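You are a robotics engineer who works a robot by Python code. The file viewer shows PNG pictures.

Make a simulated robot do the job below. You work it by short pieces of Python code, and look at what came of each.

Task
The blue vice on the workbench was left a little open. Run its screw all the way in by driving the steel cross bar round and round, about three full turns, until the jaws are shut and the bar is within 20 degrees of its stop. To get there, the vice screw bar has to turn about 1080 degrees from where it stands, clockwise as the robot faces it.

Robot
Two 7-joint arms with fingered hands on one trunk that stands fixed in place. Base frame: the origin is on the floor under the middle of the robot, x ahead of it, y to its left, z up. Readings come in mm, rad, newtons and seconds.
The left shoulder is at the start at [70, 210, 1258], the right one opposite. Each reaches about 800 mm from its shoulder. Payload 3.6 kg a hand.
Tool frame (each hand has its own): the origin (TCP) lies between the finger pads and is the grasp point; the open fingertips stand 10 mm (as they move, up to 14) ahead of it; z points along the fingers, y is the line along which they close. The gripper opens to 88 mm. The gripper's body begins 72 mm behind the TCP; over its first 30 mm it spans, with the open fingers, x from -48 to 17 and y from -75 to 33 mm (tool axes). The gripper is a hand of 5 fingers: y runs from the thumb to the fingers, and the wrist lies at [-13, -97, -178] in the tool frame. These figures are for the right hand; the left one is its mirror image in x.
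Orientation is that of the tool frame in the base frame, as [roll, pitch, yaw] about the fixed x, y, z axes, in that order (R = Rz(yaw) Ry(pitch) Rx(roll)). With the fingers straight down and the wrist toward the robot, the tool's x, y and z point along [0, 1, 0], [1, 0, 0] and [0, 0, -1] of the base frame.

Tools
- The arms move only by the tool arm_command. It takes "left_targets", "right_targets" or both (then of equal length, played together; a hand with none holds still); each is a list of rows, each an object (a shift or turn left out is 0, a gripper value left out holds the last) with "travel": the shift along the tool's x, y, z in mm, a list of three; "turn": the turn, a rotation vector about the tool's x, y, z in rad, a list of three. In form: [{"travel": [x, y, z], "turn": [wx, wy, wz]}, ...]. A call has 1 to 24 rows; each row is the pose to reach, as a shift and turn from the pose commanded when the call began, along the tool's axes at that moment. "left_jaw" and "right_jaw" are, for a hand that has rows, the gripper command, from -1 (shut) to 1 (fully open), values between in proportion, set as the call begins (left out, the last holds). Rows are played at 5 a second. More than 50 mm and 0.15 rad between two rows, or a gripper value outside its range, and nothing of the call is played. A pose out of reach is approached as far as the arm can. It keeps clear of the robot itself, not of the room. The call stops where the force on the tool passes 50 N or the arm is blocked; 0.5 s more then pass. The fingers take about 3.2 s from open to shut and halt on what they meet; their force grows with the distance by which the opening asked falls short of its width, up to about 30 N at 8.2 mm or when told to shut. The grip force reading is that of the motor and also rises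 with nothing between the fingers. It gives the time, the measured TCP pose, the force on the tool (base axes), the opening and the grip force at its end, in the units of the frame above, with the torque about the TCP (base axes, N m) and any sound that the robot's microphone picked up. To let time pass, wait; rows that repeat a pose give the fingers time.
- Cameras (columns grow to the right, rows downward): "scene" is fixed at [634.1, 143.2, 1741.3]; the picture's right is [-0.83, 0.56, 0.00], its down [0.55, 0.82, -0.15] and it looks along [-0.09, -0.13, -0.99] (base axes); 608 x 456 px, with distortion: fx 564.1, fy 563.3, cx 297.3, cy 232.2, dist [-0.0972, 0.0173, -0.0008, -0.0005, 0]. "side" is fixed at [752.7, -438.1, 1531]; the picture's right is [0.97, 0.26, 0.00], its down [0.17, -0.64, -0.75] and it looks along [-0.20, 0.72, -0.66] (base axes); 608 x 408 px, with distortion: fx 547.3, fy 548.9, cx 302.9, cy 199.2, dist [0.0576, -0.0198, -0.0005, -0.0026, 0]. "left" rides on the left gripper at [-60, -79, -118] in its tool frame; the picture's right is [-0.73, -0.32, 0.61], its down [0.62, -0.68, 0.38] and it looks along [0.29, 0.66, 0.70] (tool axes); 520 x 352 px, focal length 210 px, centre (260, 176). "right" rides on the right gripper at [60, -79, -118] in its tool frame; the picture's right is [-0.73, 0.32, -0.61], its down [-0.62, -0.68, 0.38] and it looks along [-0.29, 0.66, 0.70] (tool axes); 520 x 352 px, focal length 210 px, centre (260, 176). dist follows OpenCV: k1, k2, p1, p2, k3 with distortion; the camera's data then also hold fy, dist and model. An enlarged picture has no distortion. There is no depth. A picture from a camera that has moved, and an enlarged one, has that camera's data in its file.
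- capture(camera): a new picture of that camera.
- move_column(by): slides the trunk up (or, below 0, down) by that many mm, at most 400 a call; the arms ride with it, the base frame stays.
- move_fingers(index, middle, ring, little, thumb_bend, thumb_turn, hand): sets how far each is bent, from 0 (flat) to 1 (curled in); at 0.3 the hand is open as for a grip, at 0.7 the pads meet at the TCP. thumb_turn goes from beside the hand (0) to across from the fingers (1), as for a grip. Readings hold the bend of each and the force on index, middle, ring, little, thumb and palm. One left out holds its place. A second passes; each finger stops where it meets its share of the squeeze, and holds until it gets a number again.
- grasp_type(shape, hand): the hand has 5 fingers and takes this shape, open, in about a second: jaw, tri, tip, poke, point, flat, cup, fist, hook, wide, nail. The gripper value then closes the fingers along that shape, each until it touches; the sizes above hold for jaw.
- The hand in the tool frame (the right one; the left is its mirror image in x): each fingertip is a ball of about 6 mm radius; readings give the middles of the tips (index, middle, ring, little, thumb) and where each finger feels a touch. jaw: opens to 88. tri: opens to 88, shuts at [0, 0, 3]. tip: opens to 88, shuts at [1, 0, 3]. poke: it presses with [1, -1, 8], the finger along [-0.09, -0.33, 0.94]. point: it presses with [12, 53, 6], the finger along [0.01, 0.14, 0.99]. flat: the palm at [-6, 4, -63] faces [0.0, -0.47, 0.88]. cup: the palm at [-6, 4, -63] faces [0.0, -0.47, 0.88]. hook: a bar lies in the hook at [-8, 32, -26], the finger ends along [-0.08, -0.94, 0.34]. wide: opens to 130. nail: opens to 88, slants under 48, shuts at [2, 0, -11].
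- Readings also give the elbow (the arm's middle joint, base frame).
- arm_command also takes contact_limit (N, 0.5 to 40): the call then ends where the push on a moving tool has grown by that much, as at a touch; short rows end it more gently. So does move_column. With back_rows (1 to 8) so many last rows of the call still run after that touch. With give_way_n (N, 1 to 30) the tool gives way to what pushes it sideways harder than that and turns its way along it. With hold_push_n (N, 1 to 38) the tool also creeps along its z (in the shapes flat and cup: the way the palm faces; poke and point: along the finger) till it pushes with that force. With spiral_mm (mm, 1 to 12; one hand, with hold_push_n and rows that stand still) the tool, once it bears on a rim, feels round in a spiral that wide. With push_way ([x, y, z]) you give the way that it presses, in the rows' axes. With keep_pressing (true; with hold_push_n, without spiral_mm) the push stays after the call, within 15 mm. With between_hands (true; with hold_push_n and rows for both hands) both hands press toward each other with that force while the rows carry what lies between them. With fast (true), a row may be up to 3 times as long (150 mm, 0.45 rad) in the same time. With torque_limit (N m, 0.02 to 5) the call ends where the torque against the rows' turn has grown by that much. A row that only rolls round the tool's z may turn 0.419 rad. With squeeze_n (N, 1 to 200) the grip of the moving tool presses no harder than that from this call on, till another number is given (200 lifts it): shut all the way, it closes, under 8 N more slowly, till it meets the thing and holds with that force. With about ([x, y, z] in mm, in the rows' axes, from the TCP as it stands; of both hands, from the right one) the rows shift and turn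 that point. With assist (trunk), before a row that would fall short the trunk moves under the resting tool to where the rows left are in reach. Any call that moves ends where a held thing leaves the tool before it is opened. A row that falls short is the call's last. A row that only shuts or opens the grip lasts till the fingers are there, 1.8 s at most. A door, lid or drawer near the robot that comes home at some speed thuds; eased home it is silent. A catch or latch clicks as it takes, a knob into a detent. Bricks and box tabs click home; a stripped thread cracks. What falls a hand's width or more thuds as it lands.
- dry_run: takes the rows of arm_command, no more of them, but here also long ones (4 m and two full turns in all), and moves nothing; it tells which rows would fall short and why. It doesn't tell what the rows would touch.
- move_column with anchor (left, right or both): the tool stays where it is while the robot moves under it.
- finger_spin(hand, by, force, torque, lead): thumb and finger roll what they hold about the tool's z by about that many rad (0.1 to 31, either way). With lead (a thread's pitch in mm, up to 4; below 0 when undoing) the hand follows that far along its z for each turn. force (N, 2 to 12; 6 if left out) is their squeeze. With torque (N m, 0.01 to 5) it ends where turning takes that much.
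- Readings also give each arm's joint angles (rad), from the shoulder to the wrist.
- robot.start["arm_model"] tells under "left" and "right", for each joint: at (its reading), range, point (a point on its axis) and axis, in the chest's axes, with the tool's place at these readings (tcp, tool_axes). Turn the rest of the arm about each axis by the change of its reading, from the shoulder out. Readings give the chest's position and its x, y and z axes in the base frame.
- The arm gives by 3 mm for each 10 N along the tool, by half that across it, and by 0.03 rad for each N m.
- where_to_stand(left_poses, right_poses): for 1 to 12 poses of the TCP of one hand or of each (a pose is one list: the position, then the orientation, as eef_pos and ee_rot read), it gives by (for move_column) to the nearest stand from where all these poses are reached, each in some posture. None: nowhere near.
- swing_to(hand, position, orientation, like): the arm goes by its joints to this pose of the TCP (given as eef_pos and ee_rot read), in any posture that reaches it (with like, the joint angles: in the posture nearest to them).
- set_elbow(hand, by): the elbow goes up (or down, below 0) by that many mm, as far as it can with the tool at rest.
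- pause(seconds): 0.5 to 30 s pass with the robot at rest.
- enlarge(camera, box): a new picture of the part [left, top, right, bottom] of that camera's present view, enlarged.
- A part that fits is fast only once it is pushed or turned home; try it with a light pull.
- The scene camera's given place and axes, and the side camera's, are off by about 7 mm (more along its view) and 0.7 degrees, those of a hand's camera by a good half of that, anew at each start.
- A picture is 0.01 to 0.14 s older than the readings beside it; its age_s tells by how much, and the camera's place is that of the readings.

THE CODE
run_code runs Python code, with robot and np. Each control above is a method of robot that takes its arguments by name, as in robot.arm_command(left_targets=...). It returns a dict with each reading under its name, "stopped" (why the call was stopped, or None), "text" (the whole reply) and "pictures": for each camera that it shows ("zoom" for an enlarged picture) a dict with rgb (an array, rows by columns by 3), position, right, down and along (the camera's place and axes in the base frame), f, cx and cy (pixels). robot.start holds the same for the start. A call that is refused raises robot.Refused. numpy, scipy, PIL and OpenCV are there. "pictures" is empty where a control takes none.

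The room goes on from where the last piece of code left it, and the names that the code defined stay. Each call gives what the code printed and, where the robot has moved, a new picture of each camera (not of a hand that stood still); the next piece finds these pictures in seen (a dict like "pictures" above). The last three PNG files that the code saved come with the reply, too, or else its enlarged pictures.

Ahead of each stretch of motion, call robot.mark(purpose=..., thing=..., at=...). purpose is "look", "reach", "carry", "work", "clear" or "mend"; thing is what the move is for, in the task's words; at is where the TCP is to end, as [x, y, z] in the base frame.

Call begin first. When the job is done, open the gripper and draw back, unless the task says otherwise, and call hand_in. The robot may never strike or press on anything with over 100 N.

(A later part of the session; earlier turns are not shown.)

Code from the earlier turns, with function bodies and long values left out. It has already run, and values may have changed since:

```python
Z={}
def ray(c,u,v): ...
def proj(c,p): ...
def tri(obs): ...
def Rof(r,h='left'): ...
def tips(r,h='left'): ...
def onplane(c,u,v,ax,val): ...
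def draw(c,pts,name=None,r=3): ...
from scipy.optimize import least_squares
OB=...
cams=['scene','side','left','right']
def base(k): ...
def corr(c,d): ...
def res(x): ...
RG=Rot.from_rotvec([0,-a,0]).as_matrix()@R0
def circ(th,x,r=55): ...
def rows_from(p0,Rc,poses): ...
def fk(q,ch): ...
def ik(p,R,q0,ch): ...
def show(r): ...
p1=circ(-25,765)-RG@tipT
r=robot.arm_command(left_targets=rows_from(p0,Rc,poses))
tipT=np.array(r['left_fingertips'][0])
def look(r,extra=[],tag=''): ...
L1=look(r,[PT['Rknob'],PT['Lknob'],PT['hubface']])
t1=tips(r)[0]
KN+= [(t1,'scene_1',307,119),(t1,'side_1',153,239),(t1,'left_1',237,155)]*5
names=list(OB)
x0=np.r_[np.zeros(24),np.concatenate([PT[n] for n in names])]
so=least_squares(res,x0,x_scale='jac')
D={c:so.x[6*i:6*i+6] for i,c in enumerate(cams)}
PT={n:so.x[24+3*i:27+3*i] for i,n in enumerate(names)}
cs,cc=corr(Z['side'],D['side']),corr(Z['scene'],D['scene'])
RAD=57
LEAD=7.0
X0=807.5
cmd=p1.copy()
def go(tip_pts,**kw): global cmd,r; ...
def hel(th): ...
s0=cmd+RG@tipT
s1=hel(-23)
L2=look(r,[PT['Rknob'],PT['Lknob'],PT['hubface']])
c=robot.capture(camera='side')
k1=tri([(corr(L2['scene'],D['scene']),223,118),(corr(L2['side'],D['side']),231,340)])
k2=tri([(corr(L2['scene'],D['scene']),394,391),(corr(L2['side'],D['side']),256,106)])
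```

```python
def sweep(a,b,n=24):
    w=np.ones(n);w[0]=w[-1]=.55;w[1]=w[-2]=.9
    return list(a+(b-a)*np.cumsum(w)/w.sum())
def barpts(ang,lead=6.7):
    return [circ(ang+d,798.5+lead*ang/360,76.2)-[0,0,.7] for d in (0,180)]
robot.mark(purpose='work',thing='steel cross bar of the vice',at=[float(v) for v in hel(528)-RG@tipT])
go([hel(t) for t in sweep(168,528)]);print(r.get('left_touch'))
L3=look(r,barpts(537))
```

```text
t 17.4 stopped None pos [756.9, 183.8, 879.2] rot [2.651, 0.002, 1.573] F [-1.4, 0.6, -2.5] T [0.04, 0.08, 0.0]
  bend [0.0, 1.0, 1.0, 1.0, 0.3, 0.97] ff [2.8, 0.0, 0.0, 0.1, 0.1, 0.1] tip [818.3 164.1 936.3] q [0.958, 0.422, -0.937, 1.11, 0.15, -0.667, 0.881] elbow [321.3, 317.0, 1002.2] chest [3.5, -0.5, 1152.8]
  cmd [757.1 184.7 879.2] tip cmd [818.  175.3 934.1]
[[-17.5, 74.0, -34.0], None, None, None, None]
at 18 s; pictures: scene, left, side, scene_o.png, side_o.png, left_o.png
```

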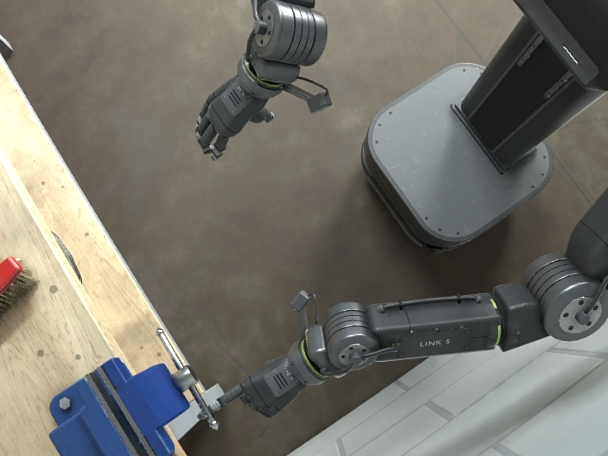

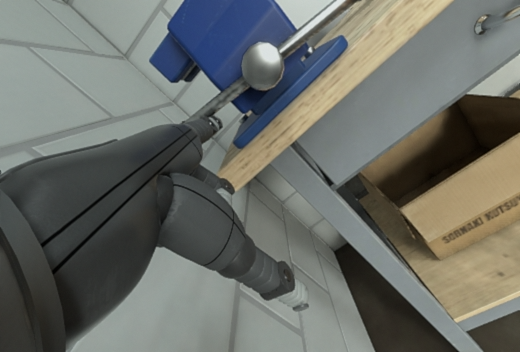

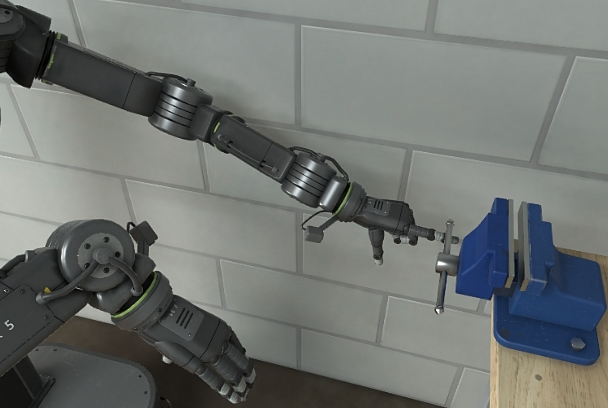

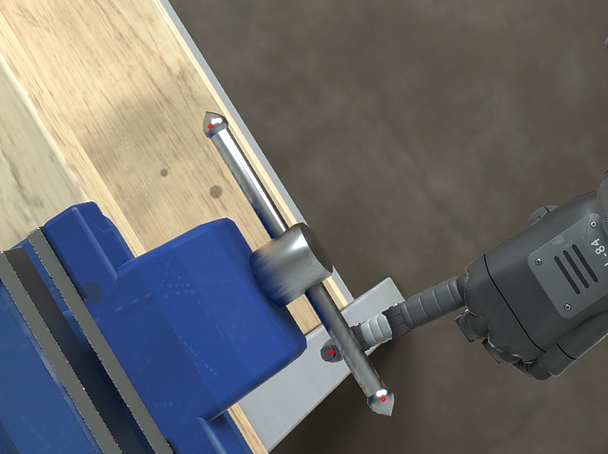

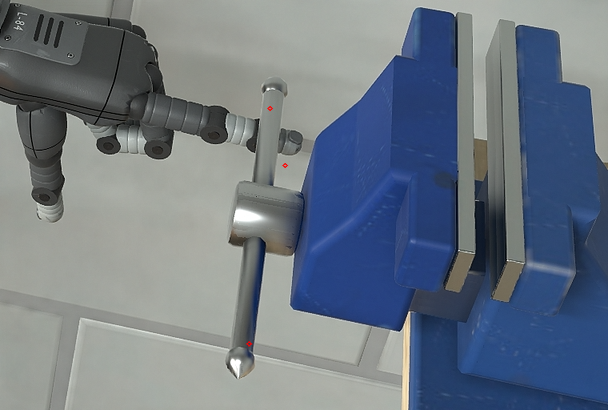

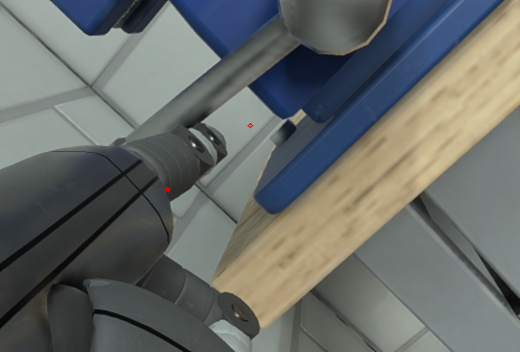

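```python
robot.mark(purpose='work',thing='steel cross bar of the vice',at=[float(v) for v in hel(888)-RG@tipT])
go([hel(t) for t in sweep(528,888)]);print(r.get('left_touch'))
L4=look(r,barpts(908))
```

```text
t 23.2 stopped None pos [763.5, 184.0, 879.7] rot [2.651, 0.0, 1.571] F [-0.6, 0.4, -1.9] T [0.02, 0.03, -0.06]
  bend [0.0, 1.0, 1.0, 1.0, 0.3, 0.97] ff [2.2, 0.0, 0.0, 0.0, 0.0, 0.1] tip [825.9 183.9 946.5] q [1.009, 0.424, -1.019, 1.061, 0.173, -0.639, 0.93] elbow [322.7, 313.8, 1013.6] chest [3.4, -0.6, 1152.8]
  cmd [764.1 184.7 879.2] tip cmd [825.  175.3 934.1]
[[-3.0, 80.2, -41.0], None, None, None, None]
at 23 s; pictures: scene, left, side, scene_o.png, side_o.png, left_o.png
```

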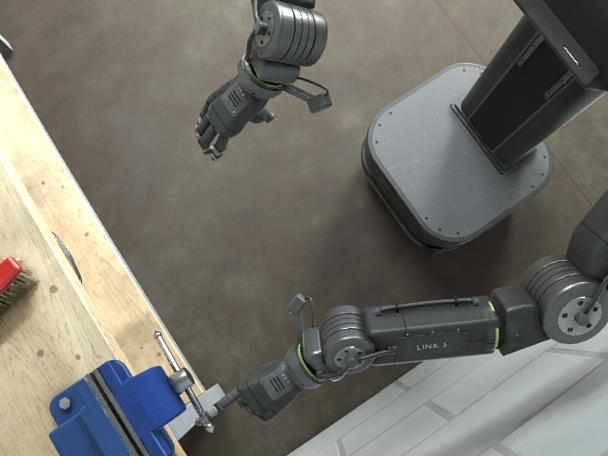

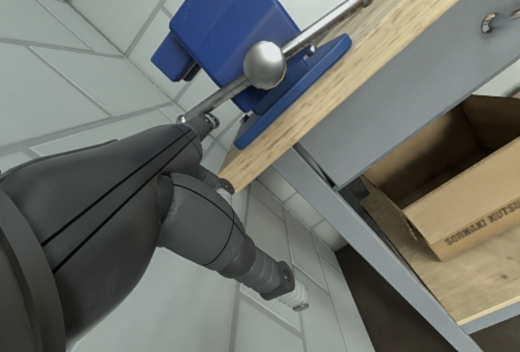

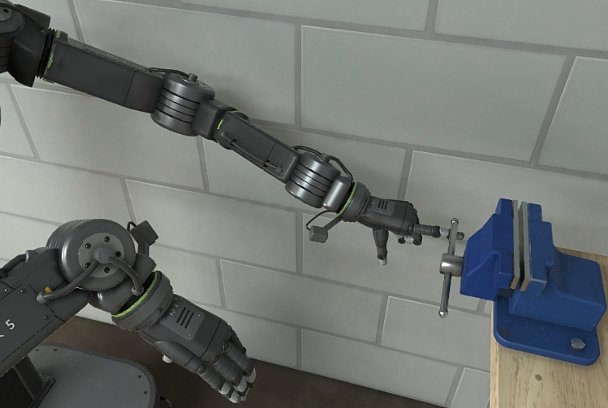

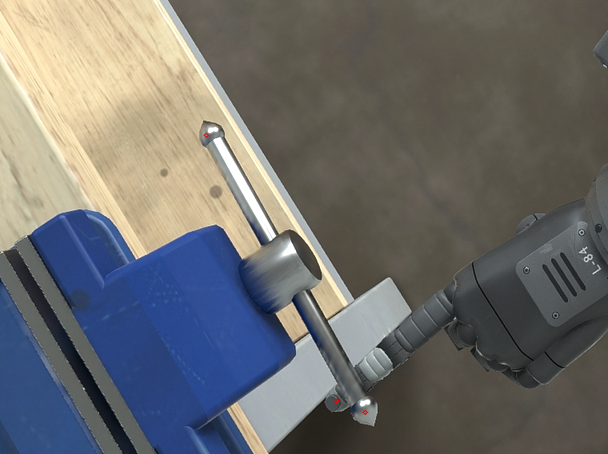

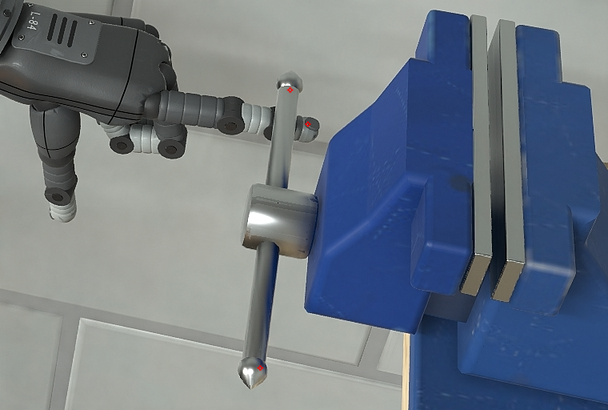

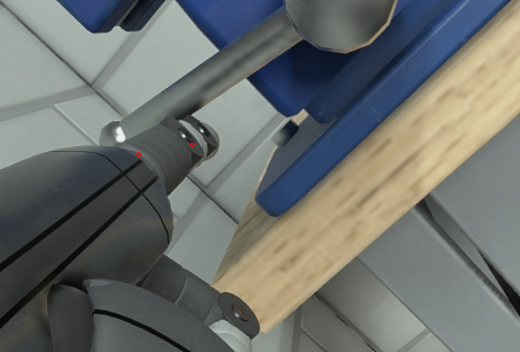

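```python
robot.mark(purpose='work',thing='steel cross bar of the vice',at=[float(v) for v in hel(1080)-RG@tipT])
go([hel(t) for t in sweep(888,1040,11)]);print(r.get('left_touch'))
if r['stopped'] is None and np.linalg.norm(r['left_force'])<6:
    go([hel(t) for t in np.arange(1045,1121,5)],contact_limit=8);print(r.get('left_touch'))
L5=look(r,barpts(1080))
```

```text
t 26.3 stopped None pos [766.4, 84.6, 927.4] rot [2.648, 0.007, 1.575] F [0.8, 1.6, 1.1] T [-0.13, -0.04, 0.09]
  bend [0.0, 1.0, 1.0, 1.0, 0.3, 0.97] ff [2.2, 0.0, 0.0, 0.0, 0.0, 0.1] tip [827.3  66.8 986.3] q [1.103, 0.234, -1.038, 1.047, 0.112, -0.829, 0.983] elbow [346.7, 256.5, 1028.5] chest [3.3, -0.8, 1153.0]
  cmd [767.1  85.2 927.7] tip cmd [828.   75.8 982.6]
[[-20.1, 71.0, -26.3], None, None, None, None]
t 29.4 stopped stopped in row 13 (left hand): the force on the tool changed by as much as was asked; the commanded pose now lies on the row's line, as far along as the tool got pos [769.0, 69.8, 886.2] rot [2.626, 0.0, 1.568] F [1.4, -3.9, 8.0] T [0.19, -0.35, -0.2]
  bend [0.0, 1.0, 1.0, 1.0, 0.3, 0.97] ff [9.3, 0.0, 0.0, 0.0, 0.0, 0.0] tip [829.5  67.3 951.6] q [1.047, 0.159, -1.037, 0.92, -0.03, -0.721, 1.066] elbow [343.9, 230.6, 1010.5] chest [1.8, -2.1, 1153.3]
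  cmd [768.6  85.2 854.4] tip cmd [829.5  75.8 909.4]
["stopped in row 13 (left hand): the force on the tool changed by as much as was asked; the commanded pose now lies on the row's line, as far along as the tool got"]
[[-3.7, 74.7, -32.2], None, None, None, None]
at 29 s; pictures: scene, left, side, scene_o.png, side_o.png, left_o.png
```

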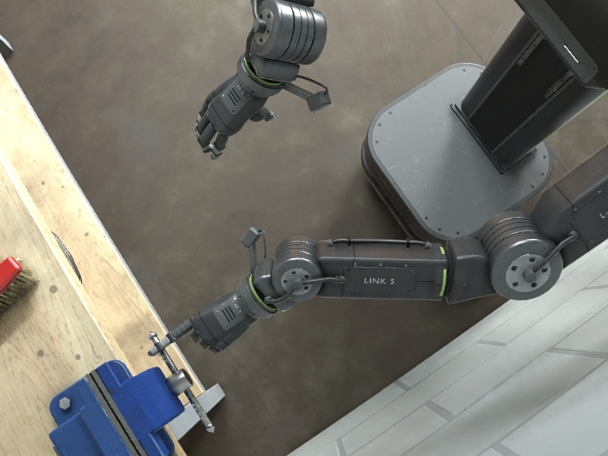

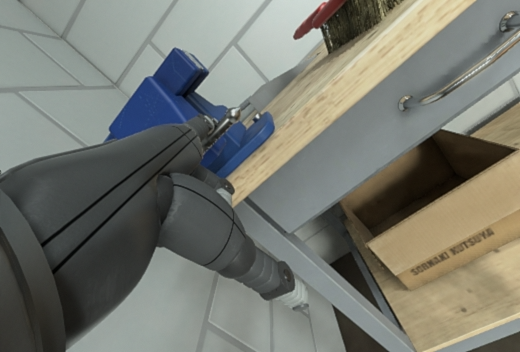

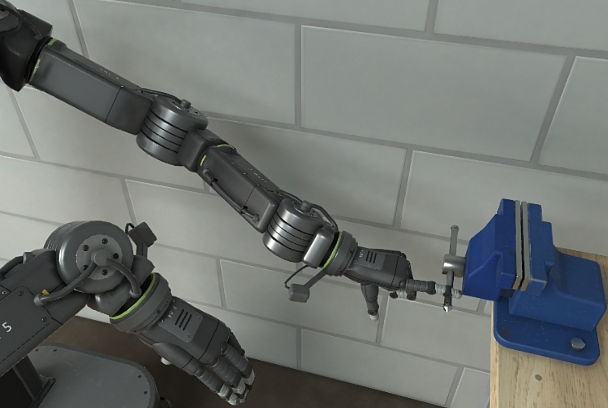

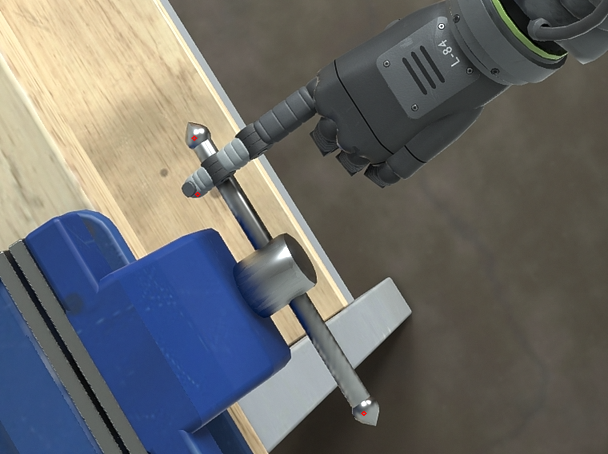

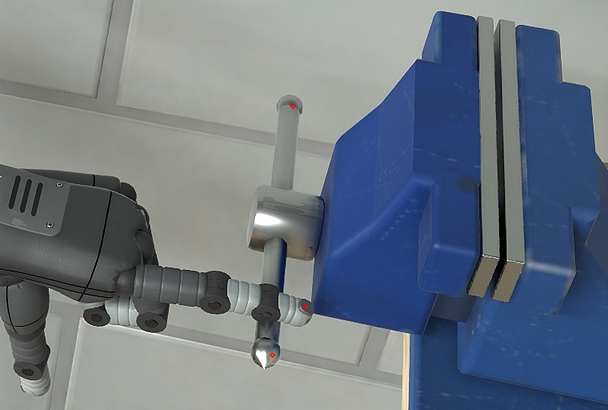

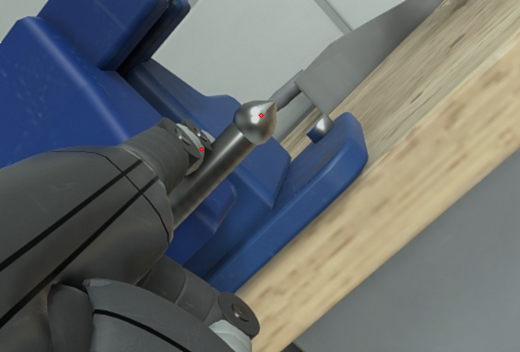

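```python
k1=tri([(corr(L5['scene'],D['scene']),197,136),(corr(L5['side'],D['side']),266,353)])
k2=tri([(corr(L5['scene'],D['scene']),366,412),(corr(L5['side'],D['side']),290,105)])
print(k1,k2,np.degrees(np.arctan2(k2[0][2]-k1[0][2],k2[0][1]-k1[0][1])))
g1=robot.enlarge(camera='side',box=[435,245,545,320])['pictures']['zoom']
g2=robot.enlarge(camera='scene',box=[60,355,160,430])['pictures']['zoom']
print(g1['f'],g2['f'])
```

```text
(array([816.539,  43.434, 945.453]), [0.4, 0.4]) (array([817.415, 195.994, 945.09 ]), [0.0, 0.0]) -0.13599430554343195
3004.5 3208.1
at 29 s; pictures: 049_zoom.png, 050_zoom.png
```

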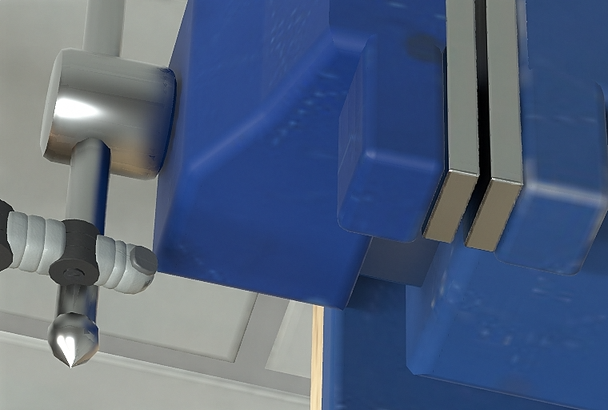

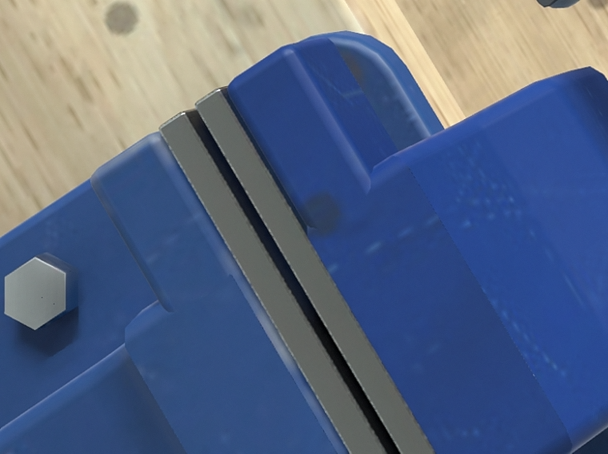

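```python
cmd=np.array(r['left_eef_pos'])
s0=cmd+RG@tipT
path=[[-1,0,10],[-6,0,22],[-22,0,32],[-52,0,38],[-88,0,40],[-116,0,40],[-130,0,40]]
robot.mark(purpose='clear',thing='steel cross bar of the vice',at=[float(v) for v in cmd+path[-1]])
go([s0+d for d in path])
r=robot.grasp_type(shape='jaw',hand='left');show(r)
L6=look(r,[k1[0],k2[0]])
```

```text
t 31.4 stopped None pos [637.1, 71.4, 920.2] rot [2.648, -0.002, 1.57] F [0.0, 0.1, 0.5] T [-0.02, 0.02, 0.02]
  bend [0.01, 1.0, 1.0, 1.0, 0.3, 0.97] ff [0.0, 0.0, 0.0, 0.0, 0.0, 0.1] tip [697.8  62.5 976. ] q [0.859, 0.438, -1.028, 1.731, -0.033, -1.216, 1.093] elbow [297.6, 317.2, 975.5] chest [3.0, -0.7, 1153.6]
  cmd [639.   69.8 926.2] tip cmd [699.9  60.4 981.2]
t 32.3 stopped None pos [637.0, 71.7, 920.3] rot [2.649, -0.002, 1.57] F [0.1, 0.2, -0.6] T [0.04, -0.02, -0.02]
  bend [0.31, 0.3, 0.31, 0.32, 0.33, 0.97] ff [0.0, 0.0, 0.0, 0.0, 0.0, 0.1] tip [682.   66.3 941.9] q [0.859, 0.438, -1.026, 1.731, -0.03, -1.218, 1.091] elbow [297.6, 317.2, 975.5] chest [3.1, -0.8, 1153.6]
at 32 s; pictures: scene, left, side, scene_o.png, side_o.png, left_o.png
```

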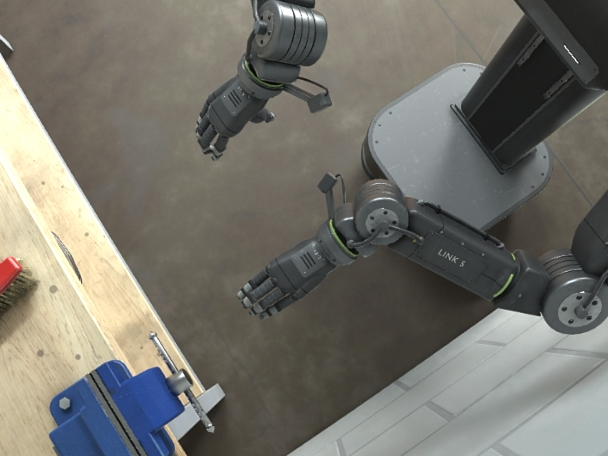

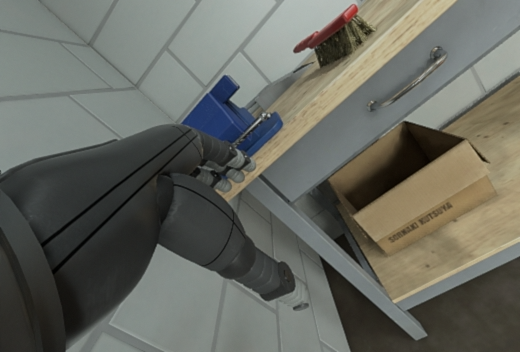

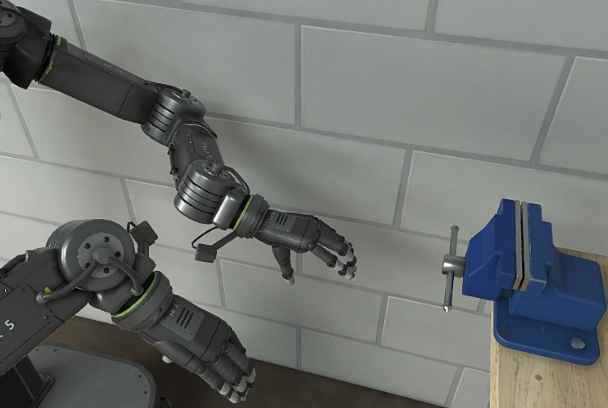

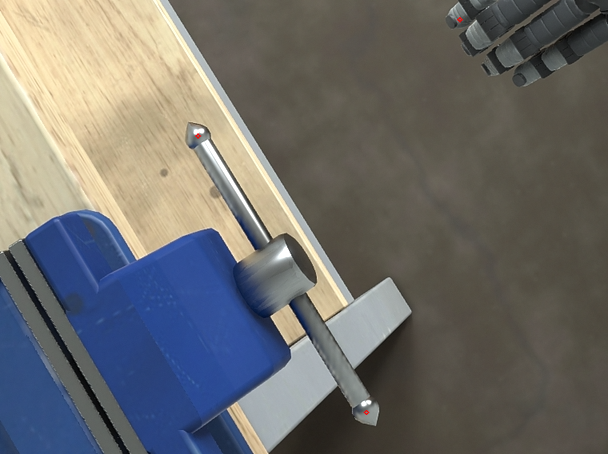

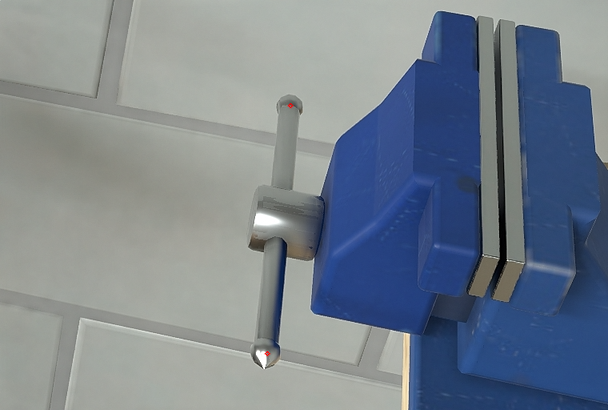

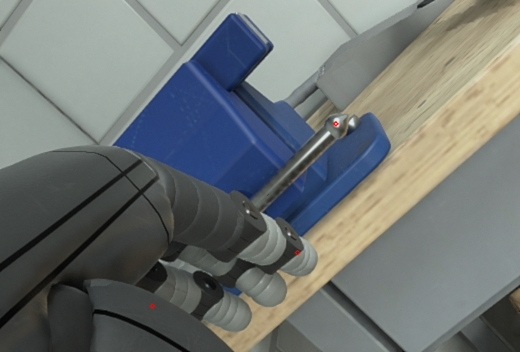

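Request:
hand_in()

```text
Handed in.
```

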